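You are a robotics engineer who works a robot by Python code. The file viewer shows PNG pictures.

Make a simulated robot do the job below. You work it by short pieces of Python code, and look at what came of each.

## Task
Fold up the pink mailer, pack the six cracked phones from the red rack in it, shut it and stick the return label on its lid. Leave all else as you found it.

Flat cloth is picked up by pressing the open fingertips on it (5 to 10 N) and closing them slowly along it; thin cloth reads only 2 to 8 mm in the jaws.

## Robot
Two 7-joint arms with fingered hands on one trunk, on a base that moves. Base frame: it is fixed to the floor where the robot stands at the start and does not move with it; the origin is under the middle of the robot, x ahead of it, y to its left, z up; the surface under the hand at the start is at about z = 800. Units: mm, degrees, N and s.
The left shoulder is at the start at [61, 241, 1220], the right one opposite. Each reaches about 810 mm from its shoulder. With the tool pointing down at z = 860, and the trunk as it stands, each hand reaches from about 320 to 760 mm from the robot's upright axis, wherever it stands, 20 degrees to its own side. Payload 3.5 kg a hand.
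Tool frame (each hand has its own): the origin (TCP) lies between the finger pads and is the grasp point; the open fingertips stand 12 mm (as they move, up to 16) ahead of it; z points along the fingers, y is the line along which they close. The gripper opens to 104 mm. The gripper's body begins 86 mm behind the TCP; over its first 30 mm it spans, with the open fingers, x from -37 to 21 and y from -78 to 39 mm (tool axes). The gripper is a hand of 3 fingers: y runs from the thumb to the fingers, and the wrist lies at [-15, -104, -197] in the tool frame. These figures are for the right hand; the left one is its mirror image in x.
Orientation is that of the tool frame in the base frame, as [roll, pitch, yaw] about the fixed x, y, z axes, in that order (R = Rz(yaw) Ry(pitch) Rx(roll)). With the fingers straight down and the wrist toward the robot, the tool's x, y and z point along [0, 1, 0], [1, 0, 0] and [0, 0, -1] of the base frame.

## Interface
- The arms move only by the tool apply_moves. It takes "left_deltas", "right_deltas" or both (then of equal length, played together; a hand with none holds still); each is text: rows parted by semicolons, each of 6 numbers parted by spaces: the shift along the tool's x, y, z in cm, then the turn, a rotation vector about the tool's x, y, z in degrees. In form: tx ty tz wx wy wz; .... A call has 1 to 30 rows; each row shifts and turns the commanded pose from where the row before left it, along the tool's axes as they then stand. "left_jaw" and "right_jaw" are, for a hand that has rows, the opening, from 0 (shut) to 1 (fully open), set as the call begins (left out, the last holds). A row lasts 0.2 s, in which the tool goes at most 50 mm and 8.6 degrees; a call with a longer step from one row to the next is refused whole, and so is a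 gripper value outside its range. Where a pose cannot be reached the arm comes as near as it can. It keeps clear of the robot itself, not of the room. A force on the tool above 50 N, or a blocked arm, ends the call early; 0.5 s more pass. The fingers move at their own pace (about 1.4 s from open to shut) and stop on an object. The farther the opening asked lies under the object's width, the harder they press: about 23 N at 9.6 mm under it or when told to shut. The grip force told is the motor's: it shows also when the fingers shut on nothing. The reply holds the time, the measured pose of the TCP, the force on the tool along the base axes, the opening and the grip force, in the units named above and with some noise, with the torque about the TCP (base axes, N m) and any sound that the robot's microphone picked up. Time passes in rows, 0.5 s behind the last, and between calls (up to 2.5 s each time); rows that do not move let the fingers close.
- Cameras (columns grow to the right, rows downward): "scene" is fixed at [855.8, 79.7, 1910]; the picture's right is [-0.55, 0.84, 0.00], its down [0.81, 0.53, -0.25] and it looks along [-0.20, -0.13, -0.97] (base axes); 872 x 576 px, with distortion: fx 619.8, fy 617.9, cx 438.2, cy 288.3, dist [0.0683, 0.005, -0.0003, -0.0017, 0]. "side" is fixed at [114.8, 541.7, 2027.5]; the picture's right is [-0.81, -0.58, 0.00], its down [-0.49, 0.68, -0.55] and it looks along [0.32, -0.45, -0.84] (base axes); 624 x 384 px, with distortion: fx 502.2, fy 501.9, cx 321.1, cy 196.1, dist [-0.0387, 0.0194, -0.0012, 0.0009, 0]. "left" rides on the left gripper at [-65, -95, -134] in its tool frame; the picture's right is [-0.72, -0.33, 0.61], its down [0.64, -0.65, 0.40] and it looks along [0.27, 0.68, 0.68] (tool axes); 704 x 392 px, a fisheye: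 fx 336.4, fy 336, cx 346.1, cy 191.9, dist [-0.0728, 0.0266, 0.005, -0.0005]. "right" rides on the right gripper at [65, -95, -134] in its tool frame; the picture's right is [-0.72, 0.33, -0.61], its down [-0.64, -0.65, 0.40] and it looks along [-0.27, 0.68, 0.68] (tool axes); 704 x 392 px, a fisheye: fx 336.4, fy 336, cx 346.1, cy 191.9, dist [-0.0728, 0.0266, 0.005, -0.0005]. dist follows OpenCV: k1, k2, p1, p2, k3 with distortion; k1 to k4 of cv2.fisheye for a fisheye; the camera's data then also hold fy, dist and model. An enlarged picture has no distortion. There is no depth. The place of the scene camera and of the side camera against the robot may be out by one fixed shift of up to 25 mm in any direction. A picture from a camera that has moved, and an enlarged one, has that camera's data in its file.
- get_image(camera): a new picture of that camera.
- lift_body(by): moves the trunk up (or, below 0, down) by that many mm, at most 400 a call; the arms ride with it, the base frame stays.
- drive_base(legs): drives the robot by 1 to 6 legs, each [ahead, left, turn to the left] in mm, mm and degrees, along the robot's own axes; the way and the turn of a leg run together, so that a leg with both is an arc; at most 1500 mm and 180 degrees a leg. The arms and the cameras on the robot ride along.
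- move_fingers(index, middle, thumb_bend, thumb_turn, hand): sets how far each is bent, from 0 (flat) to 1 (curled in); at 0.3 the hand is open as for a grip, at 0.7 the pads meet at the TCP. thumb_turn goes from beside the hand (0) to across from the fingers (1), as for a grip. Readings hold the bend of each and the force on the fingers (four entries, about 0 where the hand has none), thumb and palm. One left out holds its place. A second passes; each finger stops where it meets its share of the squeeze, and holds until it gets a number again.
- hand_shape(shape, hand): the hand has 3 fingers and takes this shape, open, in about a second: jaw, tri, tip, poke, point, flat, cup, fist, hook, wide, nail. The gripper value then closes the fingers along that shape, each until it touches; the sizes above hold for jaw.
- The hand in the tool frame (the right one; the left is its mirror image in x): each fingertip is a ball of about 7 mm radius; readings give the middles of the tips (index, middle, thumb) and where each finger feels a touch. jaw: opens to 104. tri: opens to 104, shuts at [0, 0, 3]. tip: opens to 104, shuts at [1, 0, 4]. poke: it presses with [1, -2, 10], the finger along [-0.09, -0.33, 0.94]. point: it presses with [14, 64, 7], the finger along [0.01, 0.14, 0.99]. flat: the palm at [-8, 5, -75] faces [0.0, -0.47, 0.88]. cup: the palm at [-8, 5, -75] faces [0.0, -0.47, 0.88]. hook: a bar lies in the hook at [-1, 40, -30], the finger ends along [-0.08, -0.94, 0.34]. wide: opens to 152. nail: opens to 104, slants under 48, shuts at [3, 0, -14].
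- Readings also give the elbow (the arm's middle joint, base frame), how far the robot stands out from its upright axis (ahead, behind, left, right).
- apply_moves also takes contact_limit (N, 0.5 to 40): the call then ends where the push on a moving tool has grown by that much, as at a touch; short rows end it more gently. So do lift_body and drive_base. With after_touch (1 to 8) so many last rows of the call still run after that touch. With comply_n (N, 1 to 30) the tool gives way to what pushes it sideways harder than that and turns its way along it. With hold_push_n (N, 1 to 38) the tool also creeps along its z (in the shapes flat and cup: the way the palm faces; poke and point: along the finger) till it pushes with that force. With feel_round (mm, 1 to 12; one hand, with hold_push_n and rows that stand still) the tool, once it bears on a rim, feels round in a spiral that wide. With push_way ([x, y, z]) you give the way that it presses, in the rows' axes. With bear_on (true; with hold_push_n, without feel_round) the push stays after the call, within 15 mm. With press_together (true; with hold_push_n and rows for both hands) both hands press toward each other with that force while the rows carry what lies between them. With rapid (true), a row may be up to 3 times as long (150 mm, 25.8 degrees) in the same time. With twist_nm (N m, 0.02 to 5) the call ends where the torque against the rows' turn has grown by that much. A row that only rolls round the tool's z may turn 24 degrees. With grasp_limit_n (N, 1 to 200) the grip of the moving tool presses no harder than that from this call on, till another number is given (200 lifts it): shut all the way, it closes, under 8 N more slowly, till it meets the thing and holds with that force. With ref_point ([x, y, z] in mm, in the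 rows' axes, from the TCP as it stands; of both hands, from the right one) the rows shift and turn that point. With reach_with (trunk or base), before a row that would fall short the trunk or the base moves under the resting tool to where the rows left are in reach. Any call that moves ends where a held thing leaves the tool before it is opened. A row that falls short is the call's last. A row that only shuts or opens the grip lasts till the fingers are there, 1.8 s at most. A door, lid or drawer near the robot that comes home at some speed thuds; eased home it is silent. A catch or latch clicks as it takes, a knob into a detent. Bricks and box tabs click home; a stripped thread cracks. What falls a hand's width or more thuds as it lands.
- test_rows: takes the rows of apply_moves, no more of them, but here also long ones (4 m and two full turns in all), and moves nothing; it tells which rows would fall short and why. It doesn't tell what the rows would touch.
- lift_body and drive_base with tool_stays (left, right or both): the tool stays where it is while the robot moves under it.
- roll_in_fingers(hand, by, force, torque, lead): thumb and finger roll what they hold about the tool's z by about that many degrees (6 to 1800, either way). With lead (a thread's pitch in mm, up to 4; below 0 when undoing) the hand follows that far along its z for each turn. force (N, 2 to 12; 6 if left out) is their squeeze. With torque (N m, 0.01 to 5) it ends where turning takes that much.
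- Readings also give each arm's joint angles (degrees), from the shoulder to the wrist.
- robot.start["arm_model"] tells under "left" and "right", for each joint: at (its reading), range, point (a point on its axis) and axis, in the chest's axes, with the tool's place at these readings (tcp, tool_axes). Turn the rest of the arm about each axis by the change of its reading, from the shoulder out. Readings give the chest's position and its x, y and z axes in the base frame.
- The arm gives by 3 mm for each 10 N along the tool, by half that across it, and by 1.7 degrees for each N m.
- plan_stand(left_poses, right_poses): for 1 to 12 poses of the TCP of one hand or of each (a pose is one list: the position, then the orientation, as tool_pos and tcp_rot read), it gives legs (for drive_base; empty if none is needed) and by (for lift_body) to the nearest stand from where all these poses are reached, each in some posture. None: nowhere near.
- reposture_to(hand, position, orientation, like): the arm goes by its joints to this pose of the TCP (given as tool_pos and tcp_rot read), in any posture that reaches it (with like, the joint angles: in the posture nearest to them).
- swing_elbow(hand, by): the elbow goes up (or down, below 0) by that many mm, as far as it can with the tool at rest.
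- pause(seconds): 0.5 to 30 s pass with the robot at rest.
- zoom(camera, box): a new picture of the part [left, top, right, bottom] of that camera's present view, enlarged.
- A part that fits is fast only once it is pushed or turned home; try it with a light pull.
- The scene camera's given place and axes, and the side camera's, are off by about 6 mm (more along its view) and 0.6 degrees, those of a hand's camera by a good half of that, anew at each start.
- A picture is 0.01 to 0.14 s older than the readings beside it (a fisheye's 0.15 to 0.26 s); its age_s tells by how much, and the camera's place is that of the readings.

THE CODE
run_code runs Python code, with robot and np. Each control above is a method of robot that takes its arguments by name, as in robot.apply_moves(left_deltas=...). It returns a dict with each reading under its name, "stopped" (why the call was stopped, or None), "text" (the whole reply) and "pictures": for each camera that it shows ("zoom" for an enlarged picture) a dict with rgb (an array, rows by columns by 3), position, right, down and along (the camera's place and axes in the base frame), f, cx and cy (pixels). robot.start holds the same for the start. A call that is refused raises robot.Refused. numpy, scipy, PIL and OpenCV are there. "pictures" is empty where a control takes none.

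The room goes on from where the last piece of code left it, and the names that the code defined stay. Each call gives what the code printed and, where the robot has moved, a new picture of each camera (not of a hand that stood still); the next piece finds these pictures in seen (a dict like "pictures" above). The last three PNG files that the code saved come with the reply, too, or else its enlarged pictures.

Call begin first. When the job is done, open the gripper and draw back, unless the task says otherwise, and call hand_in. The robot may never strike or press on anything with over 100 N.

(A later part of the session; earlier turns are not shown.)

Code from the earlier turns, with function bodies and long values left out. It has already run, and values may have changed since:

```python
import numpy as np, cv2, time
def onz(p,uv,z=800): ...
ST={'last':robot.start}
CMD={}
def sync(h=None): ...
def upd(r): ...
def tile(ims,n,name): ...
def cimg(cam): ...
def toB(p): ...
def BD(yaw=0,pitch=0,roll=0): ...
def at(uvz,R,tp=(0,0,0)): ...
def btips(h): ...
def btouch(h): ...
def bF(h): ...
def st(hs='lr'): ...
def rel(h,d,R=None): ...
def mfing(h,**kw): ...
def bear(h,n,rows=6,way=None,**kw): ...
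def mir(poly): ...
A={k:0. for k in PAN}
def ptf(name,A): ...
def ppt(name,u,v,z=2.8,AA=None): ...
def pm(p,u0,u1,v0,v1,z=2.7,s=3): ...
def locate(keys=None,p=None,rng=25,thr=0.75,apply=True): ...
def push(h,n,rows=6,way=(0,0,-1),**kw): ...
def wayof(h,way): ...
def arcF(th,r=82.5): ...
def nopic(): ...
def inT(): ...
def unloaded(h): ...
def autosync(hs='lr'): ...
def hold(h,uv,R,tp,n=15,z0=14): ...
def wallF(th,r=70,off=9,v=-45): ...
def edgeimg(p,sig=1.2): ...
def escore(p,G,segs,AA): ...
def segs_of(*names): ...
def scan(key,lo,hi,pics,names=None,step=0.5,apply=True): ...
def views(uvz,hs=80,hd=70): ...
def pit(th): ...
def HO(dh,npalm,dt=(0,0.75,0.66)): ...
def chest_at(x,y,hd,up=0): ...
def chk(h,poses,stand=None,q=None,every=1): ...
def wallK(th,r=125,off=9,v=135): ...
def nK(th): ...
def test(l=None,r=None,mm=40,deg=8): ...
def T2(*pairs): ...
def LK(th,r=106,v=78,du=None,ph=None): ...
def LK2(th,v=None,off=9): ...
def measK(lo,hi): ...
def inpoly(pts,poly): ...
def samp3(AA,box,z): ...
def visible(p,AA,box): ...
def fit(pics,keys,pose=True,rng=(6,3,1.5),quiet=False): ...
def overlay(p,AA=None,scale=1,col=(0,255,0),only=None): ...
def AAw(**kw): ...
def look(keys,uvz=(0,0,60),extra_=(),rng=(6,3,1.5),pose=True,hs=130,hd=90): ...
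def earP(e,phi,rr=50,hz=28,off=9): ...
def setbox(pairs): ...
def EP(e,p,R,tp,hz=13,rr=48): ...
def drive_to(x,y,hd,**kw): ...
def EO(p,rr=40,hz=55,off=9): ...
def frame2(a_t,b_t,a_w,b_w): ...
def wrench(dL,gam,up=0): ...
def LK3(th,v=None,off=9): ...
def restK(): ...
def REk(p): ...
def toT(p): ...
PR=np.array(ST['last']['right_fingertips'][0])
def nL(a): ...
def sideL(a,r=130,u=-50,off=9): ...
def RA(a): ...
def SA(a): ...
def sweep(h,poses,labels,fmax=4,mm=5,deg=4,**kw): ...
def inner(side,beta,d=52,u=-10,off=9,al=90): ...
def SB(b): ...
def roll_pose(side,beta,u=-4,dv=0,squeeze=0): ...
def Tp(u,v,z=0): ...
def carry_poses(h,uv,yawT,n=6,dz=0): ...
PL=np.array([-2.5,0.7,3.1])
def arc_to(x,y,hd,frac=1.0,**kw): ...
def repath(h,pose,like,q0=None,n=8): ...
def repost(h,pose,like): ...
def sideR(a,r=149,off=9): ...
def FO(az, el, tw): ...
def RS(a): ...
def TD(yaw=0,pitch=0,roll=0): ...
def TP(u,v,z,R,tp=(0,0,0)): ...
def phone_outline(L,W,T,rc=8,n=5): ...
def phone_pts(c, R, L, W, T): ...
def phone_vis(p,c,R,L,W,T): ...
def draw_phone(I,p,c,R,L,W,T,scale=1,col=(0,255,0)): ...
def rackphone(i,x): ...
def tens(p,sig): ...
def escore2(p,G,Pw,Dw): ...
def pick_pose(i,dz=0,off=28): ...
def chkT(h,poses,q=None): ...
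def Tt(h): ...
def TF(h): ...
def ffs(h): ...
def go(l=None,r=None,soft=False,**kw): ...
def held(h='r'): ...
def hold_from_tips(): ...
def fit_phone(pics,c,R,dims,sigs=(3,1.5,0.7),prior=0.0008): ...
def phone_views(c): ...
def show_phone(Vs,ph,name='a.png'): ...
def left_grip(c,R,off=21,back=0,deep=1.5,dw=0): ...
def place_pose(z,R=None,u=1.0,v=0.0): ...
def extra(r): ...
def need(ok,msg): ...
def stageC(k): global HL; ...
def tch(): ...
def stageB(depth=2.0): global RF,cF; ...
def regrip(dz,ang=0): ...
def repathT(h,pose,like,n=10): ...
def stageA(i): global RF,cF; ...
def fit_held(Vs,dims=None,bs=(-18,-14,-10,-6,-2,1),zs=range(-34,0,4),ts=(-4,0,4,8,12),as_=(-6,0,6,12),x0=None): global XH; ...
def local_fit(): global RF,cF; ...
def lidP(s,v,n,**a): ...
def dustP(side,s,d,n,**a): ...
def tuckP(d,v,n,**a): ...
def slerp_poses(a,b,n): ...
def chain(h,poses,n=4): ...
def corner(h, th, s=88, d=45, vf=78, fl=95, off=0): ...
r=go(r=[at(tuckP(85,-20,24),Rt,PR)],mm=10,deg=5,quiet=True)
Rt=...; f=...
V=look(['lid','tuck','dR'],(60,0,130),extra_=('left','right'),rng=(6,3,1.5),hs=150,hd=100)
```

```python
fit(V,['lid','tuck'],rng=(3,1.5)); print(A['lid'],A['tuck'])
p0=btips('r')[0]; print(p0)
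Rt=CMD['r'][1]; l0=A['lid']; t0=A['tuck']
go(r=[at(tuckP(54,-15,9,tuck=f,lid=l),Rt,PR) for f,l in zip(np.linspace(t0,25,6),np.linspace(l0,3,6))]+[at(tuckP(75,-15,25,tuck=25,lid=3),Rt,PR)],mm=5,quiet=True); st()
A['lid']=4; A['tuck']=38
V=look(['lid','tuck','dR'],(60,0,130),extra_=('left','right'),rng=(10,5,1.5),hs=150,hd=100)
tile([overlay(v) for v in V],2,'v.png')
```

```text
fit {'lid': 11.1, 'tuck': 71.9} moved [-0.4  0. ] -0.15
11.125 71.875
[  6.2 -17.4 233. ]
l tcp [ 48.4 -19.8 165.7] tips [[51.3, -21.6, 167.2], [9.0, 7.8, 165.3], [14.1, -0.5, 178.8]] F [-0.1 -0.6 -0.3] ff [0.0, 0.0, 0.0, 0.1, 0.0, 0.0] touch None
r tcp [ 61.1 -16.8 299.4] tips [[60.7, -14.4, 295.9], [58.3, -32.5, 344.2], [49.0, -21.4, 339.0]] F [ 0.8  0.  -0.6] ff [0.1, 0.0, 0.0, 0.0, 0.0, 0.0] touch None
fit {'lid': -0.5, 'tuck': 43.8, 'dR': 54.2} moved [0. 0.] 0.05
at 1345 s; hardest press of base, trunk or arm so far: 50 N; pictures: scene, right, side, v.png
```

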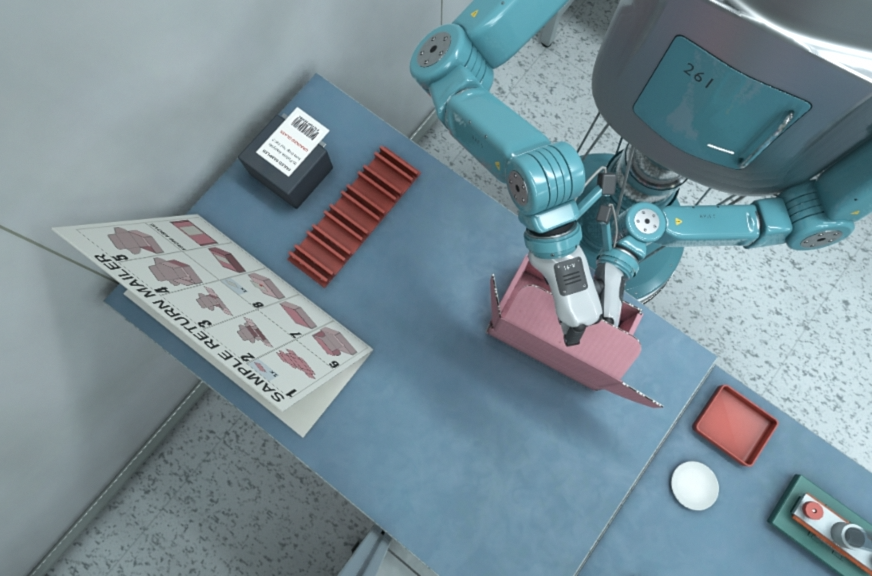

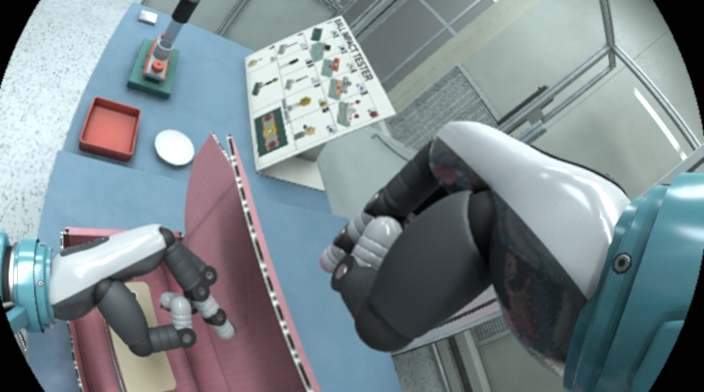

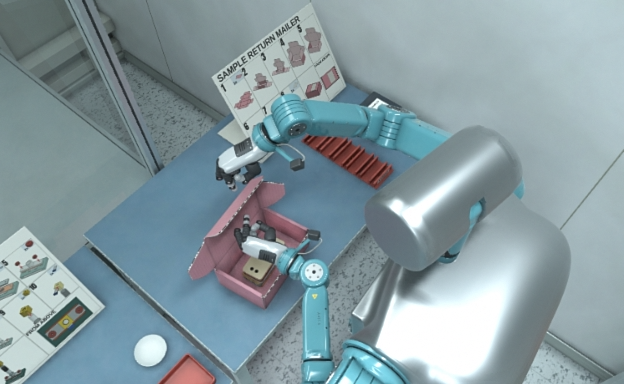

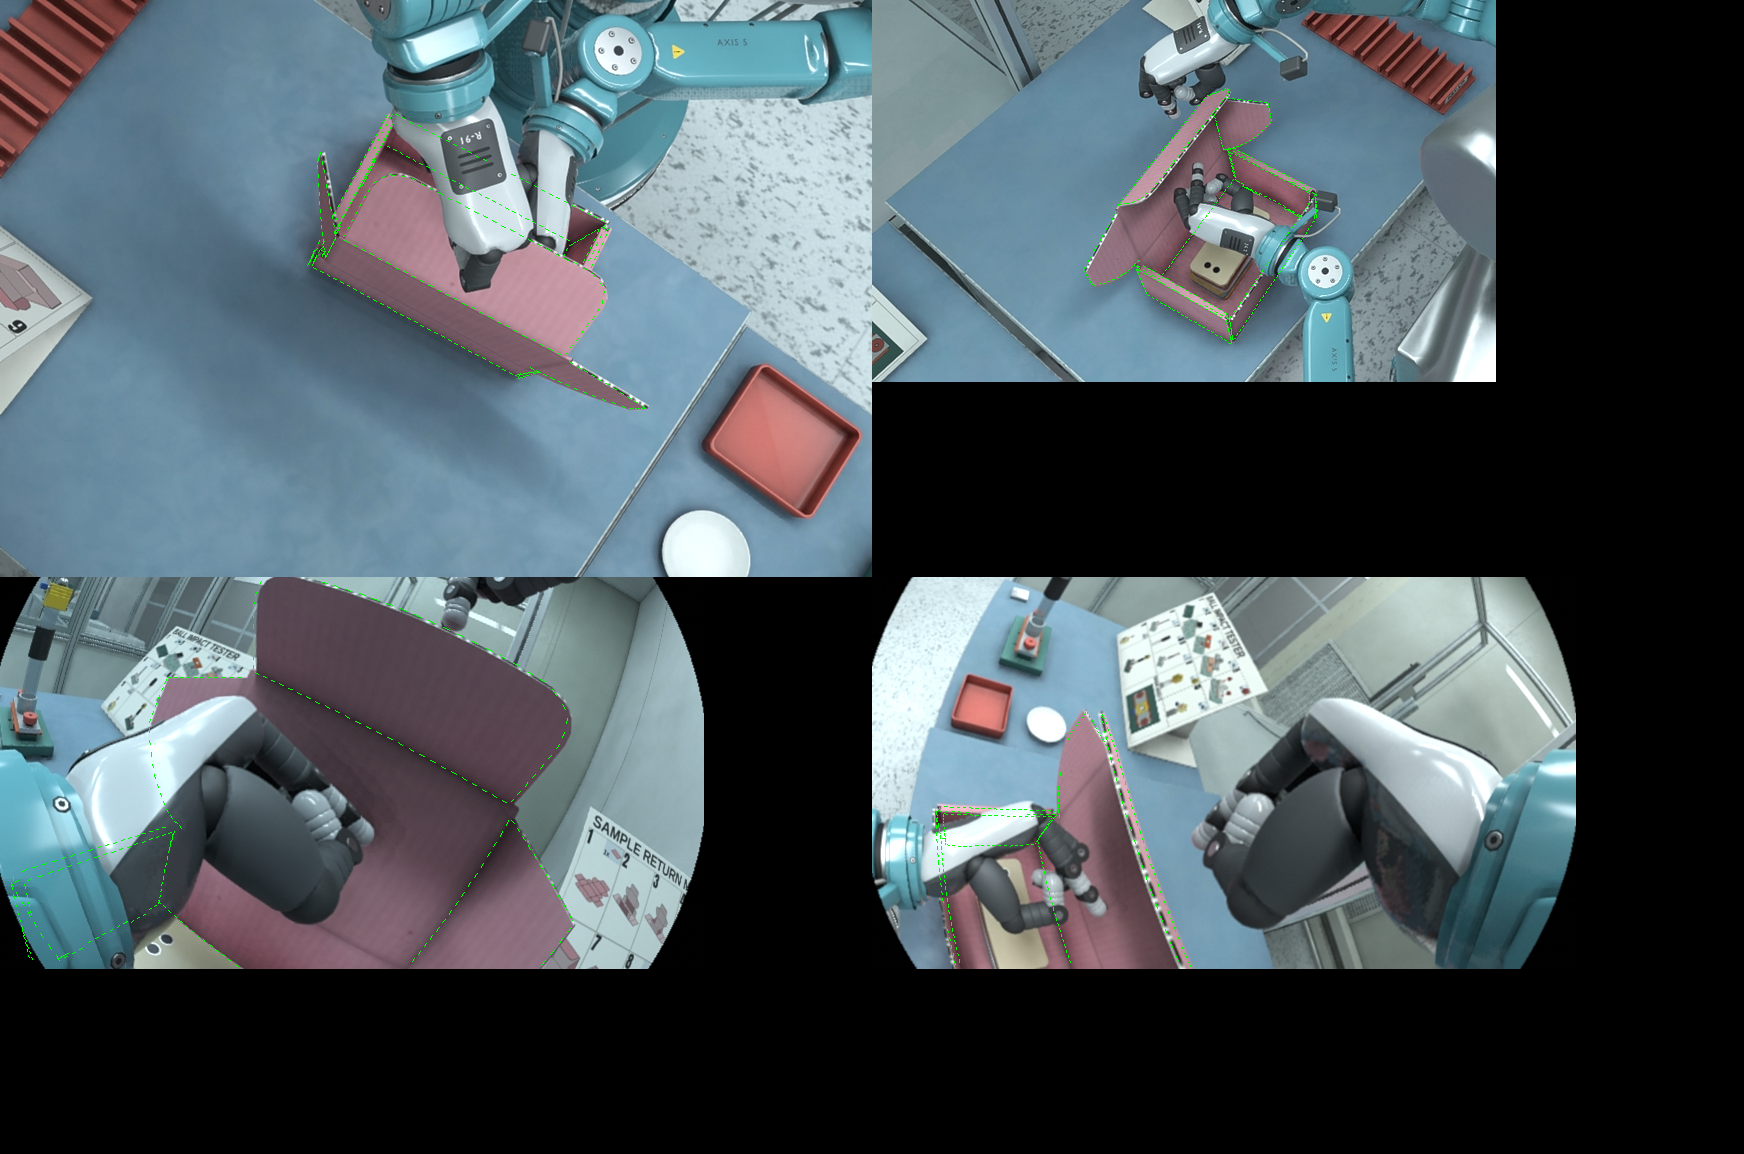

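```python
Rs=FO(-36,-8,74); Rt=BD(46,5)
go(l=[at(lidP(66,-15,-9,lid=6),Rs,PL)],r=[at(tuckP(67,-15,16),Rt,PR)],mm=6,quiet=True); st()
for f,l in [(44,0),(52,3),(60,4),(68,4),(76,4),(84,4),(92,4),(98,4)]:
    d=np.interp(f,[44,98],[67,61])
    ok=sweep('r',[at(tuckP(d,-15,9,tuck=f,lid=l),Rt,PR)],[f],fmax=5.5,mm=4)
    print('   L',bF('l'),ST['last']['left_finger forces'],btips('r')[0],np.round(tuckP(d,-15,9,tuck=f,lid=l),1))
    if not ok or max(ST['last']['left_finger forces'][1:])>1: break
st()
A['tuck']=f-6; A['lid']=6
V=look(['lid','tuck','dR'],(60,0,130),extra_=('left','right'),rng=(6,3,1.5),hs=150,hd=100)
tile([overlay(v) for v in V],2,'v.png')
```

```text
l tcp [ 57.2 -11.3 146.2] tips [[60.1, -12.9, 147.9], [17.3, 15.5, 142.7], [22.2, 8.2, 157.0]] F [-0.1  0.1 -1.2] ff [0.1, 0.1, 0.0, 0.0, 0.0, 0.0] touch None
r tcp [ 48.5 -16.4 282.4] tips [[47.8, -14.3, 278.8], [49.1, -28.4, 328.4], [39.3, -17.8, 323.0]] F [-0.1 -0.4  0.8] ff [0.0, 0.0, 0.0, 0.0, 0.0, 0.0] touch None
44 [-0.4 -1.1  0.7] [0.5, 0.0, 0.0, 0.0, 0.0, 0.0] [[36.0, -13.9, 271.7], None, None]
   L [-0.6  0.1  0.2] [0.0, 0.0, 0.0, 0.1, 0.1, 0.0] [ 40.9 -14.6 275. ] [ 41.3 -15.  274.4]
52 [0.5 0.9 0.8] [0.9, 0.0, 0.1, 0.1, 0.0, 0.0] [[19.5, -16.3, 262.2], None, None]
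   L [0.  0.  0.5] [0.0, 0.1, 0.1, 0.1, 0.0, 0.0] [ 23.5 -16.1 267.1] [ 24.9 -15.  265.8]
60 [ 0.8 -0.9  1.4] [1.0, 0.1, 0.0, 0.0, 0.1, 0.0] [[12.3, -15.7, 253.9], None, None]
   L [-1.2  0.1 -0.3] [0.0, 0.0, 0.0, 0.0, 0.0, 0.0] [ 14.6 -15.6 258.4] [ 16.5 -15.  257.4]
68 [1.4 0.4 1.1] [1.4, 0.0, 0.1, 0.1, 0.0, 0.1] [[10.5, -14.7, 244.5], None, None]
   L [-1.4  0.9 -1.1] [1.2, 0.0, 0.0, 0.1, 0.0, 0.0] [ 10.6 -17.1 250.3] [ 12.5 -15.  249.4]
76 [-0.7  0.1  3.4] [2.9, 0.1, 0.1, 0.0, 0.0, 0.0] [[8.6, -11.4, 235.9], None, None]
   L [-1.   0.8  0. ] [1.2, 0.0, 0.1, 0.0, 0.0, 0.1] [  7.2 -16.3 242.6] [  9.6 -15.  241. ]
84 [ 0.1 -0.4  4. ] [3.3, 0.0, 0.0, 0.0, 0.0, 0.0] [[8.4, -9.0, 227.5], None, None]
   L [-1.1 -0.4 -0.5] [1.7, 0.1, 0.0, 0.0, 0.1, 0.1] [  8.2 -14.9 234.8] [  7.9 -15.  232.3]
92 [0.9 0.  4.5] [3.5, 0.0, 0.1, 0.1, 0.1, 0.1] [[7.0, -10.1, 218.2], None, None]
   L [-3.7  0.7 -0.3] [3.2, 0.0, 0.0, 0.0, 0.1, 0.0] [  6.6 -14.7 225. ] [  7.5 -15.  223.7]
98 [0.6 0.  3.1] [2.7, 0.1, 0.1, 0.1, 0.1, 0.1] [[7.7, -9.4, 210.8], None, None]
   L [-2.8  0.9 -0.6] [2.8, 0.0, 0.1, 0.0, 0.1, 0.1] [  6.5 -14.7 218.5] [  7.9 -15.  217.3]
l tcp [ 54.9 -11.4 148.4] tips [[57.7, -13.6, 150.4], [15.0, 15.4, 144.9], [19.9, 8.1, 159.1]] F [-2.8  0.9 -0.6] ff [2.8, 0.0, 0.1, 0.0, 0.1, 0.1] touch [array([ 65. , -16.7, 153.5]), None, None]
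r tcp [  8.1 -15.9 221.6] tips [[6.5, -14.7, 218.5], [8.8, -28.1, 267.5], [-1.0, -17.5, 262.2]] F [0.6 0.  3.1] ff [2.7, 0.1, 0.1, 0.1, 0.1, 0.1] touch [array([  7.7,  -9.4, 210.8]), None, None]
fit {'lid': 7.5, 'tuck': 93.1, 'dR': 54.2} moved [-1.5  0.5] 0.0
at 1356 s; hardest press of base, trunk or arm so far: 50 N; pictures: scene, right, left, side, v.png
```

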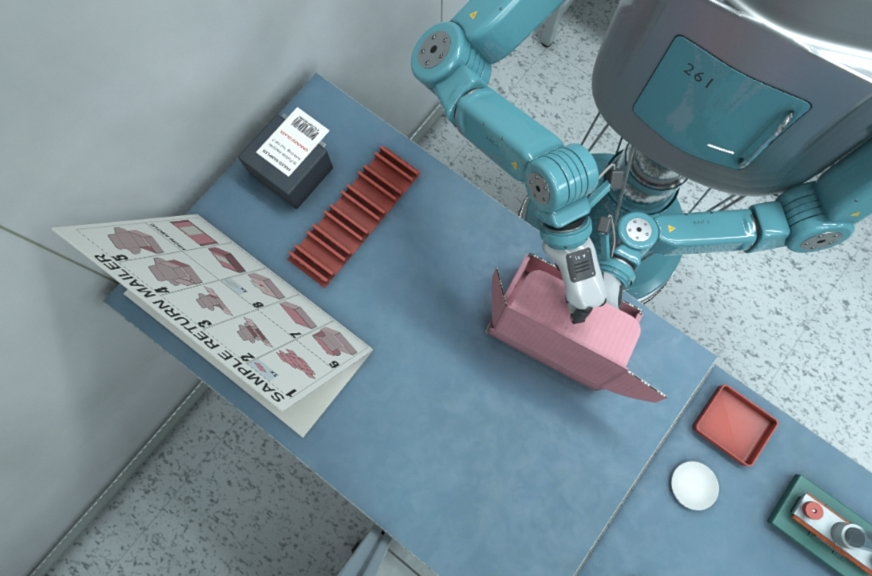

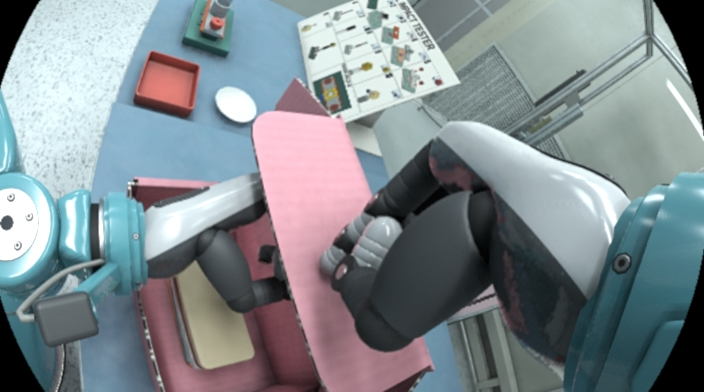

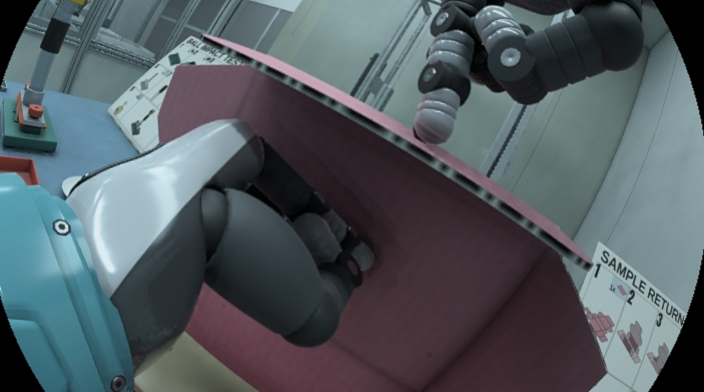

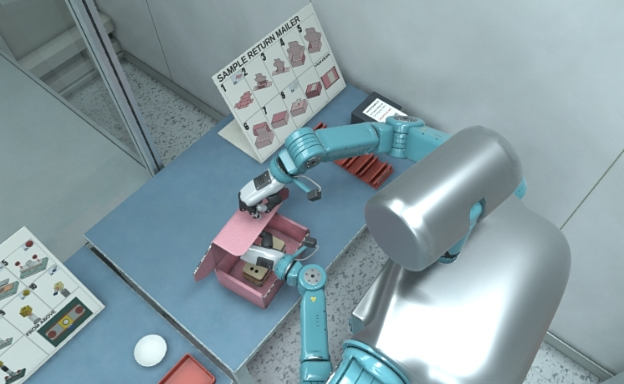

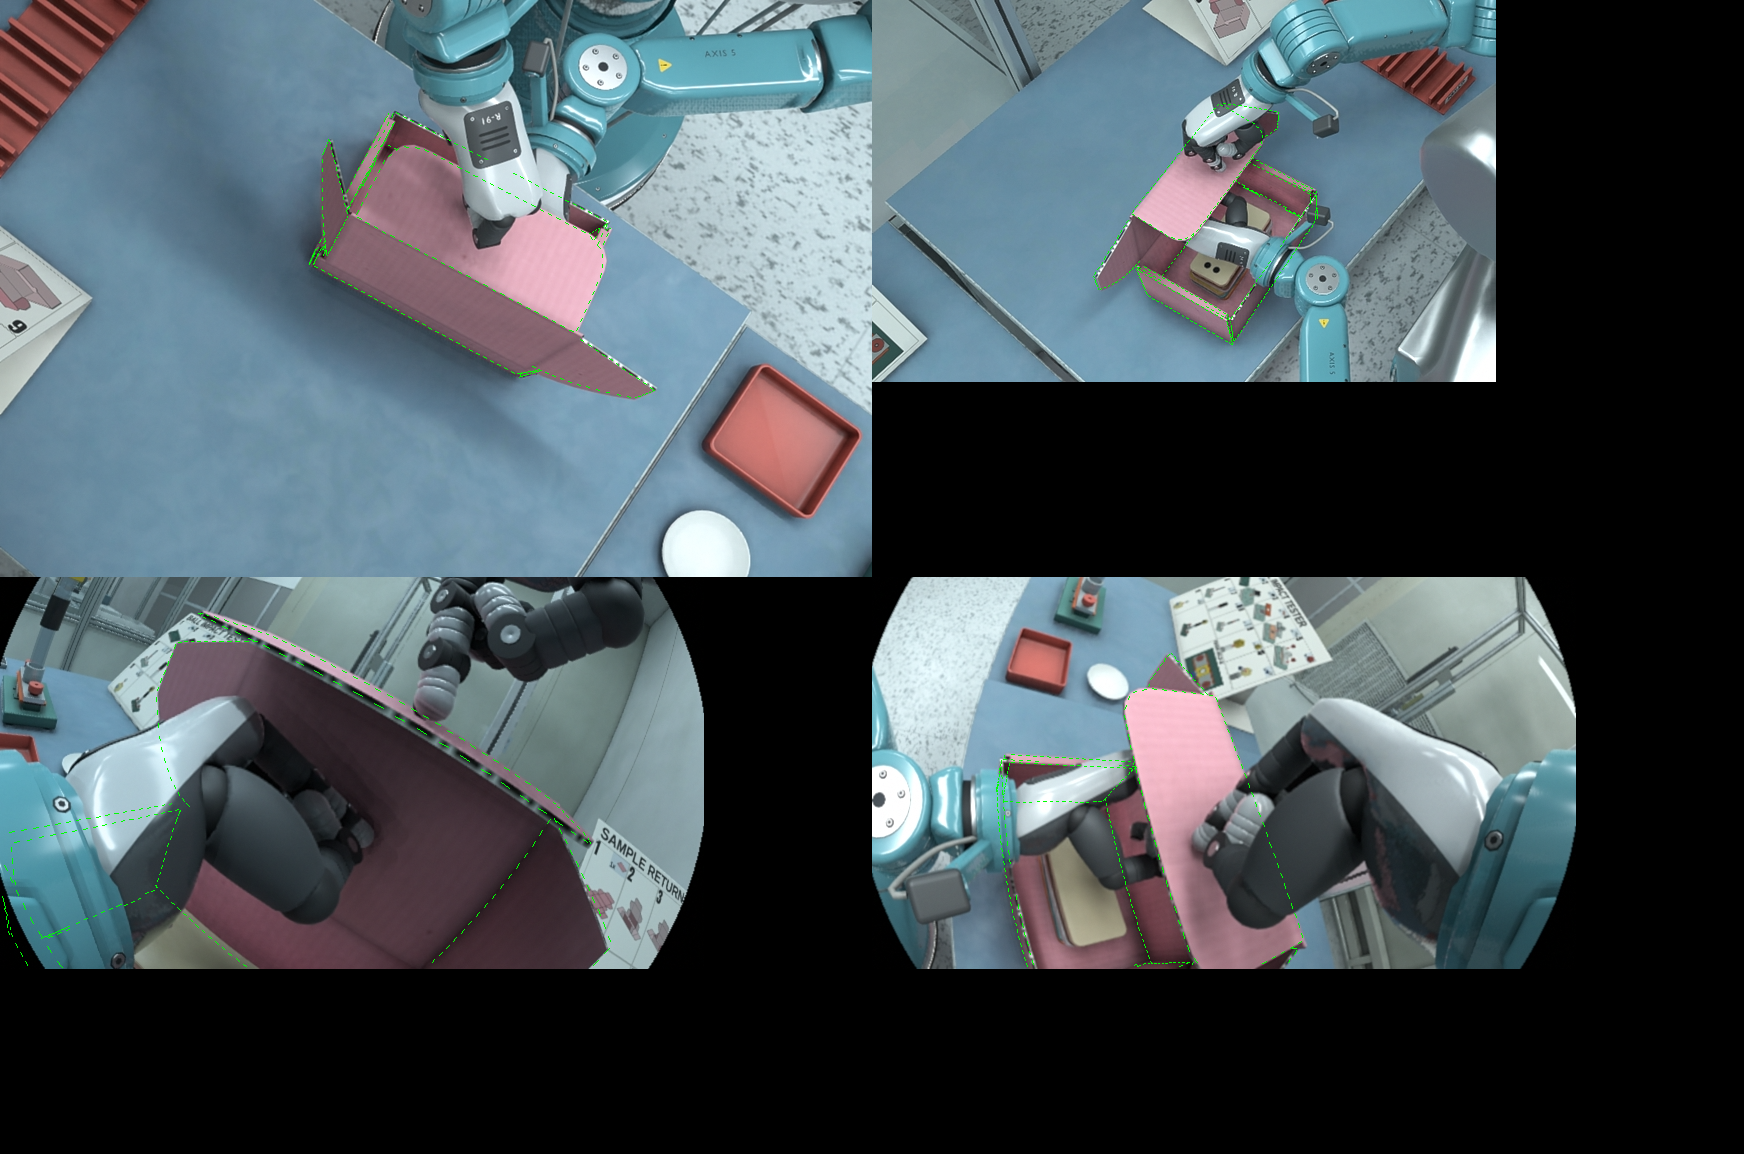

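```python
go(r=[at(tuckP(60,-15,9,tuck=f,lid=l),Rt,PR) for f,l in zip(np.linspace(90,55,5),np.linspace(6,0,5))]+[at(tuckP(85,-15,25,tuck=55,lid=0),Rt,PR)],mm=6,quiet=True)
A['lid']=0; A['tuck']=65
V=look(['lid','tuck','dR','dL'],(60,0,130),extra_=('left','right'),rng=(8,4,1.5),hs=150,hd=100)
go(r=at((-10,-170,300),BD(40,20),PR),quiet=True)
Rl=FO(-85,-15,90)
pl=[at((-20,40,175),Rs,PL),at((-30,130,240),BD(-35,25),PL),at((50,220,270),BD(-65,25),PL),at((105,230,230),FO(-78,-40,70),PL),at(dustP('L',85,115,28),Rl,PL)]
chk('l',chain('l',pl),every=2)
Rs2=FO(36,-8,-74)
pr=[at((-40,-60,240),BD(35,25),PR),at((-20,20,180),Rs2,PR),at(lidP(76,50,-20),Rs2,PR)]
chk('r',chain('r',pr),every=2)
```

```text
fit {'lid': 0.0, 'tuck': 60.6, 'dR': 54.2, 'dL': 1.9} moved [ 2.  -0.2] -0.15
l [ 37   2 153] err 0 0 q [ 12   6 -53  93 -82 -57 161] elbow [-336  276  153] wrist [-183   42  138]
l [ -3  29 166] err 0 0 q [  6  12 -54 105 -83 -59 157] elbow [-367  308  151] wrist [-222   69  151]
l [-25  65 190] err 0 0 q [  8  31 -56 124 -64 -55 131] elbow [-350  401  181] wrist [-232  148  200]
l [-28 110 225] err 0 0 q [ 38  58 -64 142 -11 -54  87] elbow [-264  504  305] wrist [-191  234  316]
l [-10 156 250] err 0 0 q [ 62  70 -69 137  36 -38  46] elbow [-258  536  390] wrist [-131  287  385]
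l [ 31 200 265] err 0 0 q [ 64  72 -64 117  99 -30 -22] elbow [-264  542  402] wrist [-52 359 400]
l [ 65 226 262] err 0 0 q [ 59  69 -58 103 120 -35 -35] elbow [-256  534  386] wrist [-11 399 381]
l [ 91 231 241] err 0 0 q [ 59  70 -67 102 118 -17  -8] elbow [-260  536  384] wrist [-20 400 336]
l [103 230 214] err 0 0 q [ 55  68 -70  99 130  -9  -1] elbow [-257  530  369] wrist [-23 398 291]
l [101 221 182] err 0 0 q [ 35  58 -48  91 144 -17 -13] elbow [-269  508  307] wrist [-21 402 233]
r [ -18 -144  289] err 0 0 q [ 44  53 -32 131  60 -61  16] elbow [-307 -449  313] wrist [-140 -261  436]
r [-33 -90 258] err 0 0 q [ 38  44 -37 137  39 -64  26] elbow [-301 -414  269] wrist [-165 -206  397]
r [-36 -43 226] err 0 0 q [ 15  29 -34 137  11 -52  39] elbow [-369 -347  189] wrist [-198 -167  317]
r [-27  -2 194] err 0 0 q [-16  -9 -23 121 -10 -14  47] elbow [-505 -146  165] wrist [-234  -86  204]
r [ -4  25 173] err 0 0 q [-16 -23 -22 103  38  10   6] elbow [-495  -75  187] wrist [-223  -15  158]
r [ 34  40 163] err 0 0 q [ -7 -23 -21  93  47  14  -1] elbow [-452  -79  178] wrist [-185    0  148]
at 1362 s; hardest press of base, trunk or arm so far: 50 N; pictures: scene, right, side, 1604_zoom.png, 1605_zoom.png
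```

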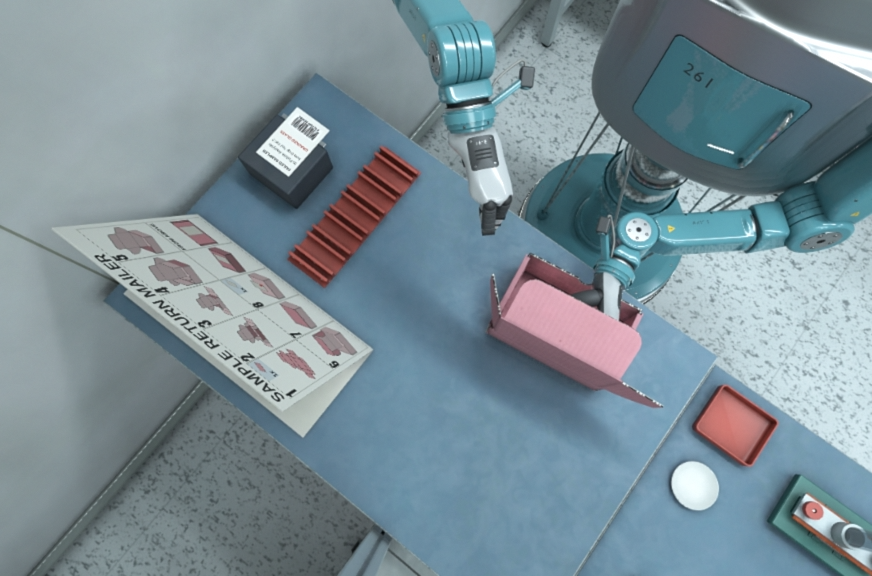

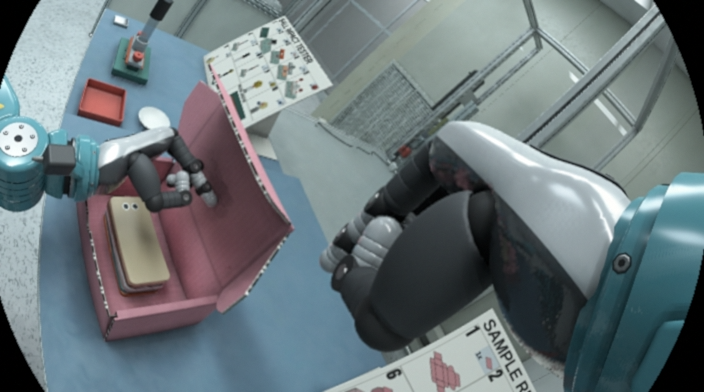

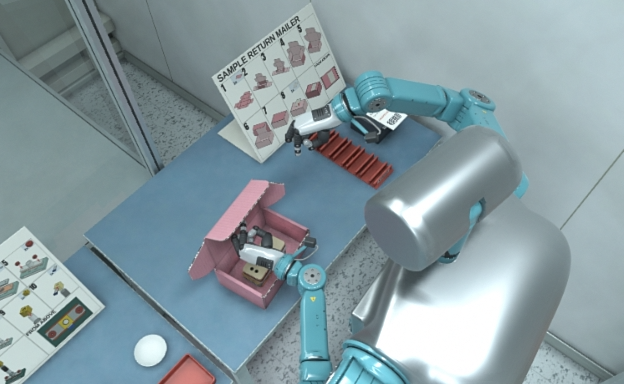

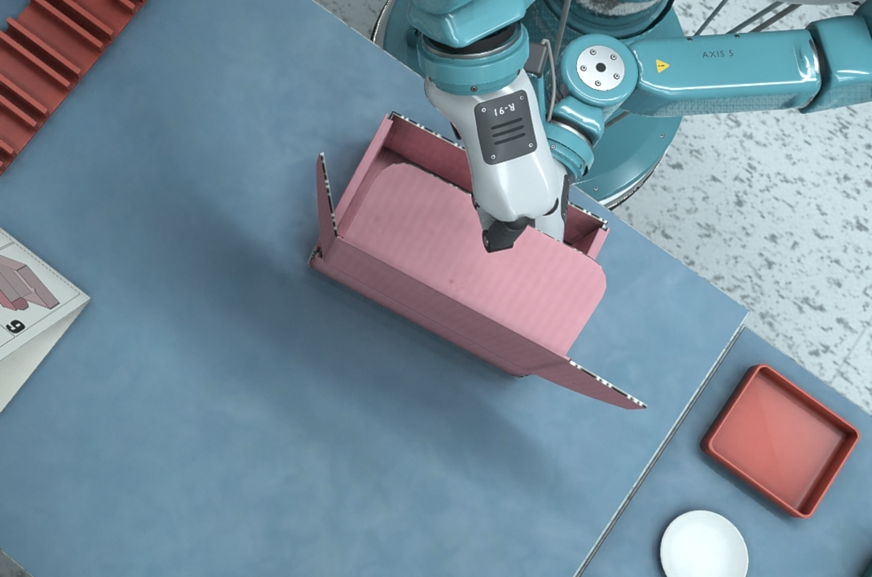

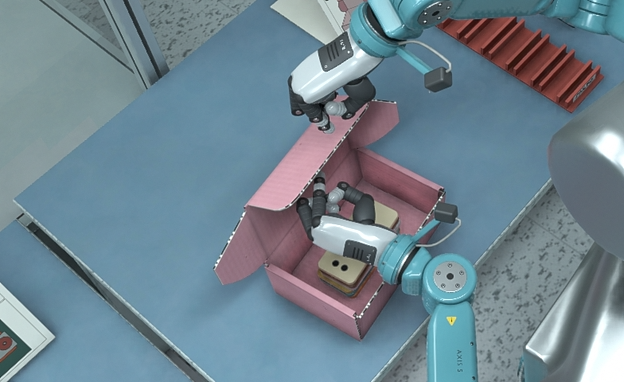

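```python
pl=[at((-15,40,170),Rs,PL),at((-20,110,205),BD(-35,25),PL),at((10,200,235),BD(-50,20),PL),at((100,240,230),FO(-78,-45,65),PL),at(dustP('L',85,115,28),Rl,PL)]
for ps in pl:
    r=go(l=ps,quiet=True,mm=25); print(r['left_joint angles'],np.round(toB(r['left_elbow'])),extra(r))
Rs2=FO(32,-14,-70)
pr=[at((-40,-60,240),BD(35,25),PR),at((-20,10,185),Rs2,PR),at(lidP(78,45,-20),Rs2,PR)]
print(test(r=pr))
for ps in pr:
    r=go(r=ps,quiet=True,mm=20); print(r['right_joint angles'],np.round(toB(r['right_elbow'])),extra(r))
st()
```

```text
[3.6, 14.5, -54.4, 108.7, -83.0, -59.9, 157.6] [-378.  324.  153.] []
[50.8, 56.9, -68.7, 138.4, 11.6, -54.7, 59.8] [-234.  497.  327.] []
[70.8, 75.0, -76.4, 124.8, 71.8, -28.2, 8.9] [-274.  546.  416.] []
[62.3, 70.9, -73.7, 102.4, 106.0, -11.5, 13.0] [-263.  538.  393.] []
[26.8, 51.3, -37.3, 86.0, 140.2, -23.0, -9.6] [-278.  486.  272.] []
['every row is in reach']
True
[35.0, 39.1, -41.2, 137.5, 29.2, -65.2, 29.2] [-300. -394.  247.] []
[11.5, 14.6, -62.7, 111.4, -72.7, -63.5, 143.6] [-388. -262.  156.] []
[21.2, 4.0, -59.9, 90.6, -71.7, -58.5, 150.4] [-333. -212.  167.] []
l tcp [ 98.4 216.  166.7] tips [[99.4, 212.3, 168.2], [89.9, 263.3, 169.6], [92.0, 253.6, 183.0]] F [-0.2  0.1  0.3] ff [0.0, 0.0, 0.1, 0.0, 0.0, 0.0] touch None
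r tcp [ 54.7  42.  161.8] tips [[57.0, 44.8, 162.7], [13.9, 17.7, 163.4], [19.3, 25.1, 176.4]] F [ 0.4  0.2 -0.3] ff [0.1, 0.0, 0.0, 0.1, 0.0, 0.0] touch None
at 1379 s; hardest press of base, trunk or arm so far: 50 N; pictures: scene, right, left, side
```

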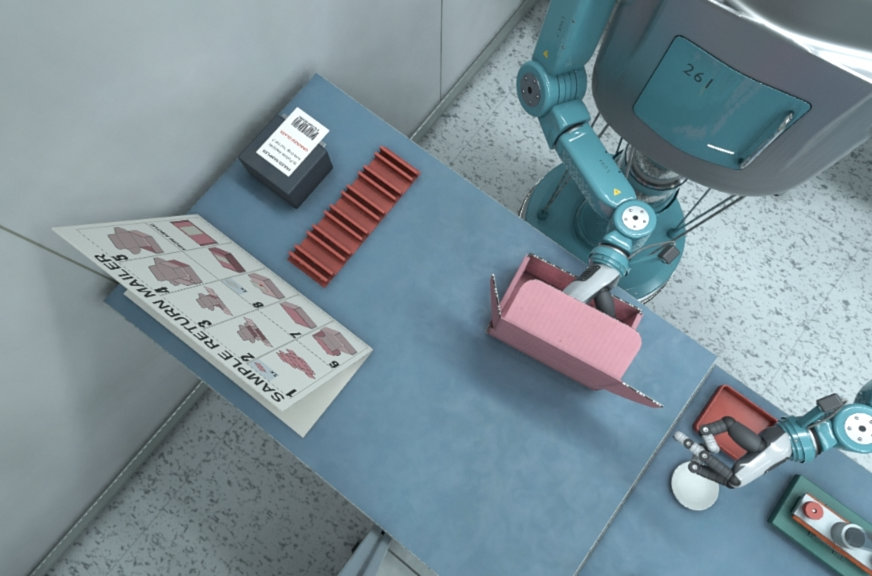

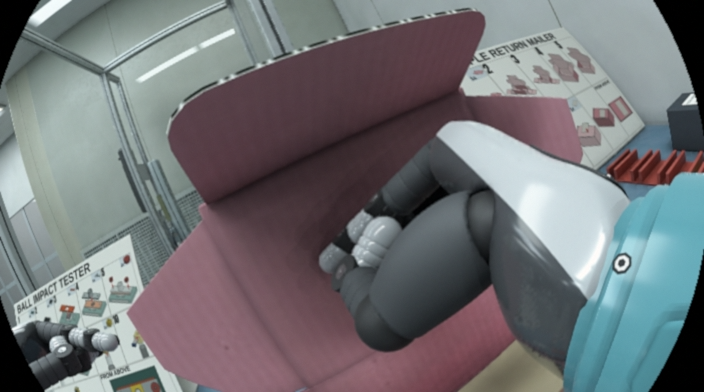

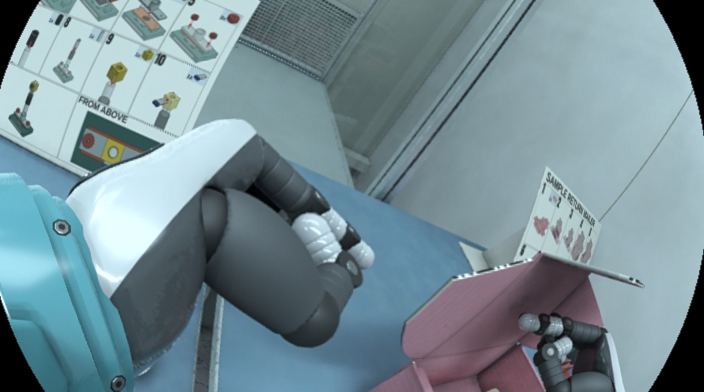

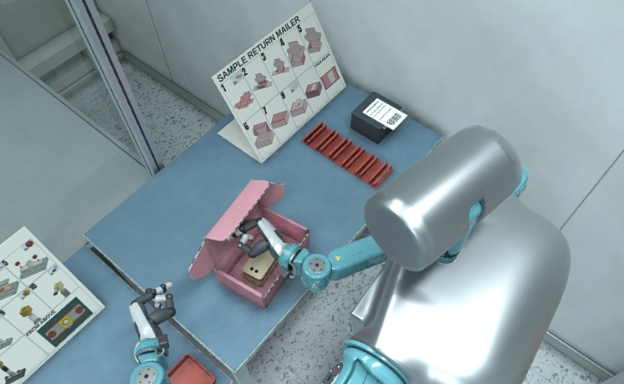

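```python
a=cimg('scene')
print('tester base',toB(onz(a,(812,513),830)),toB(onz(a,(798,477),810)),'tube',toB(onz(a,(850,536),860)))
print('dish',toB(onz(a,(695,485),820)),'tray',toB(onz(a,(736,425),820)))
r=upd(robot.swing_elbow(hand='left',by=-55)); sync('l'); print(r['left_joint angles'],toB(r['left_elbow']))
Rl=FO(-85,-15,90)
go(r=[at(lidP(78,52,-16),Rs2,PR),at(lidP(78,52,-9),Rs2,PR)],l=[at(dustP('L',82,60,25),Rl,PL),at(dustP('L',82,60,14),Rl,PL)],mm=12,quiet=True); st()
fs=[0,10,20,30,40,50,60,70,80,90]
ok=sweep('l',[at(dustP('L',82,np.interp(f,[0,90],[60,54]),9,dL=f),Rl,PL) for f in fs],fs,fmax=4.5,mm=4)
st(); A['dL']=88
V=look(['lid','dL'],(60,0,130),extra_=('left','right'),rng=(6,3,1.5),hs=150,hd=100)
tile([overlay(v) for v in V],2,'v.png')
```

```text
tester base [ 80.8 487.1  30. ] [ 34.9 459.4  10. ] tube [ 89.5 530.6  60. ]
dish [131.7 315.1  20. ] tray [  8.1 337.1  20. ]
[17.4, 36.6, -12.0, 86.0, 106.1, -37.8, 9.3] [-298.6  437.9  217.9]
l tcp [ 88.1 161.4 164.2] tips [[89.1, 157.6, 165.7], [79.2, 208.6, 167.3], [81.4, 198.8, 180.7]] F [ 0.5  0.3 -0.7] ff [0.0, 0.0, 0.1, 0.0, 0.1, 0.0] touch None
r tcp [ 66.2  50.9 162.3] tips [[68.5, 53.7, 163.2], [25.5, 26.6, 163.9], [30.8, 34.0, 176.8]] F [ 0.3  0.3 -0.1] ff [0.1, 0.1, 0.0, 0.0, 0.0, 0.1] touch None
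0 [0.1 0.8 0.2] [0.0, 0.0, 0.0, 0.0, 0.0, 0.0] None
10 [0.4 0.3 0.4] [0.4, 0.1, 0.0, 0.0, 0.1, 0.0] [[71.3, 156.5, 164.4], None, None]
20 [0.7 0.1 0.6] [1.0, 0.0, 0.0, 0.0, 0.0, 0.0] [[62.4, 153.8, 165.5], None, None]
30 [1.9 1.5 0.1] [1.5, 0.0, 0.0, 0.1, 0.0, 0.0] [[50.0, 150.1, 167.5], None, None]
40 [ 1.6 -0.3 -0.5] [1.6, 0.0, 0.0, 0.1, 0.0, 0.1] [[41.4, 146.5, 167.0], None, None]
50 [0.1 2.2 1. ] [1.8, 0.0, 0.0, 0.1, 0.1, 0.0] [[36.9, 137.5, 166.8], None, None]
60 [2.3 0.7 0.2] [1.6, 0.1, 0.0, 0.1, 0.0, 0.0] [[32.4, 129.5, 168.2], None, None]
70 [ 1.   0.5 -0.6] [1.5, 0.1, 0.0, 0.0, 0.0, 0.1] [[26.1, 117.7, 169.9], None, None]
80 [0.4 1.8 0.9] [1.6, 0.0, 0.0, 0.0, 0.1, 0.1] [[19.3, 110.2, 170.8], None, None]
90 [-0.3  2.4 -0.3] [1.5, 0.0, 0.1, 0.1, 0.1, 0.0] [[24.5, 100.8, 170.9], None, None]
l tcp [ 23.4 111.  166.9] tips [[19.6, 109.0, 169.7], [14.4, 158.2, 169.9], [15.0, 148.6, 183.2]] F [-0.3  2.4 -0.3] ff [1.5, 0.0, 0.1, 0.1, 0.1, 0.0] touch [array([ 24.5, 100.8, 170.9]), None, None]
r tcp [ 65.7  49.4 162.6] tips [[68.4, 51.1, 163.9], [24.9, 25.1, 164.3], [30.1, 33.8, 177.0]] F [-0.4  0.2  0.2] ff [0.0, 0.1, 0.0, 0.0, 0.0, 0.0] touch None
fit {'lid': -1.9, 'dL': 88.0} moved [-0.  -0.4] 0.3
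at 1393 s; hardest press of base, trunk or arm so far: 50 N; pictures: scene, right, left, side, v.png
```

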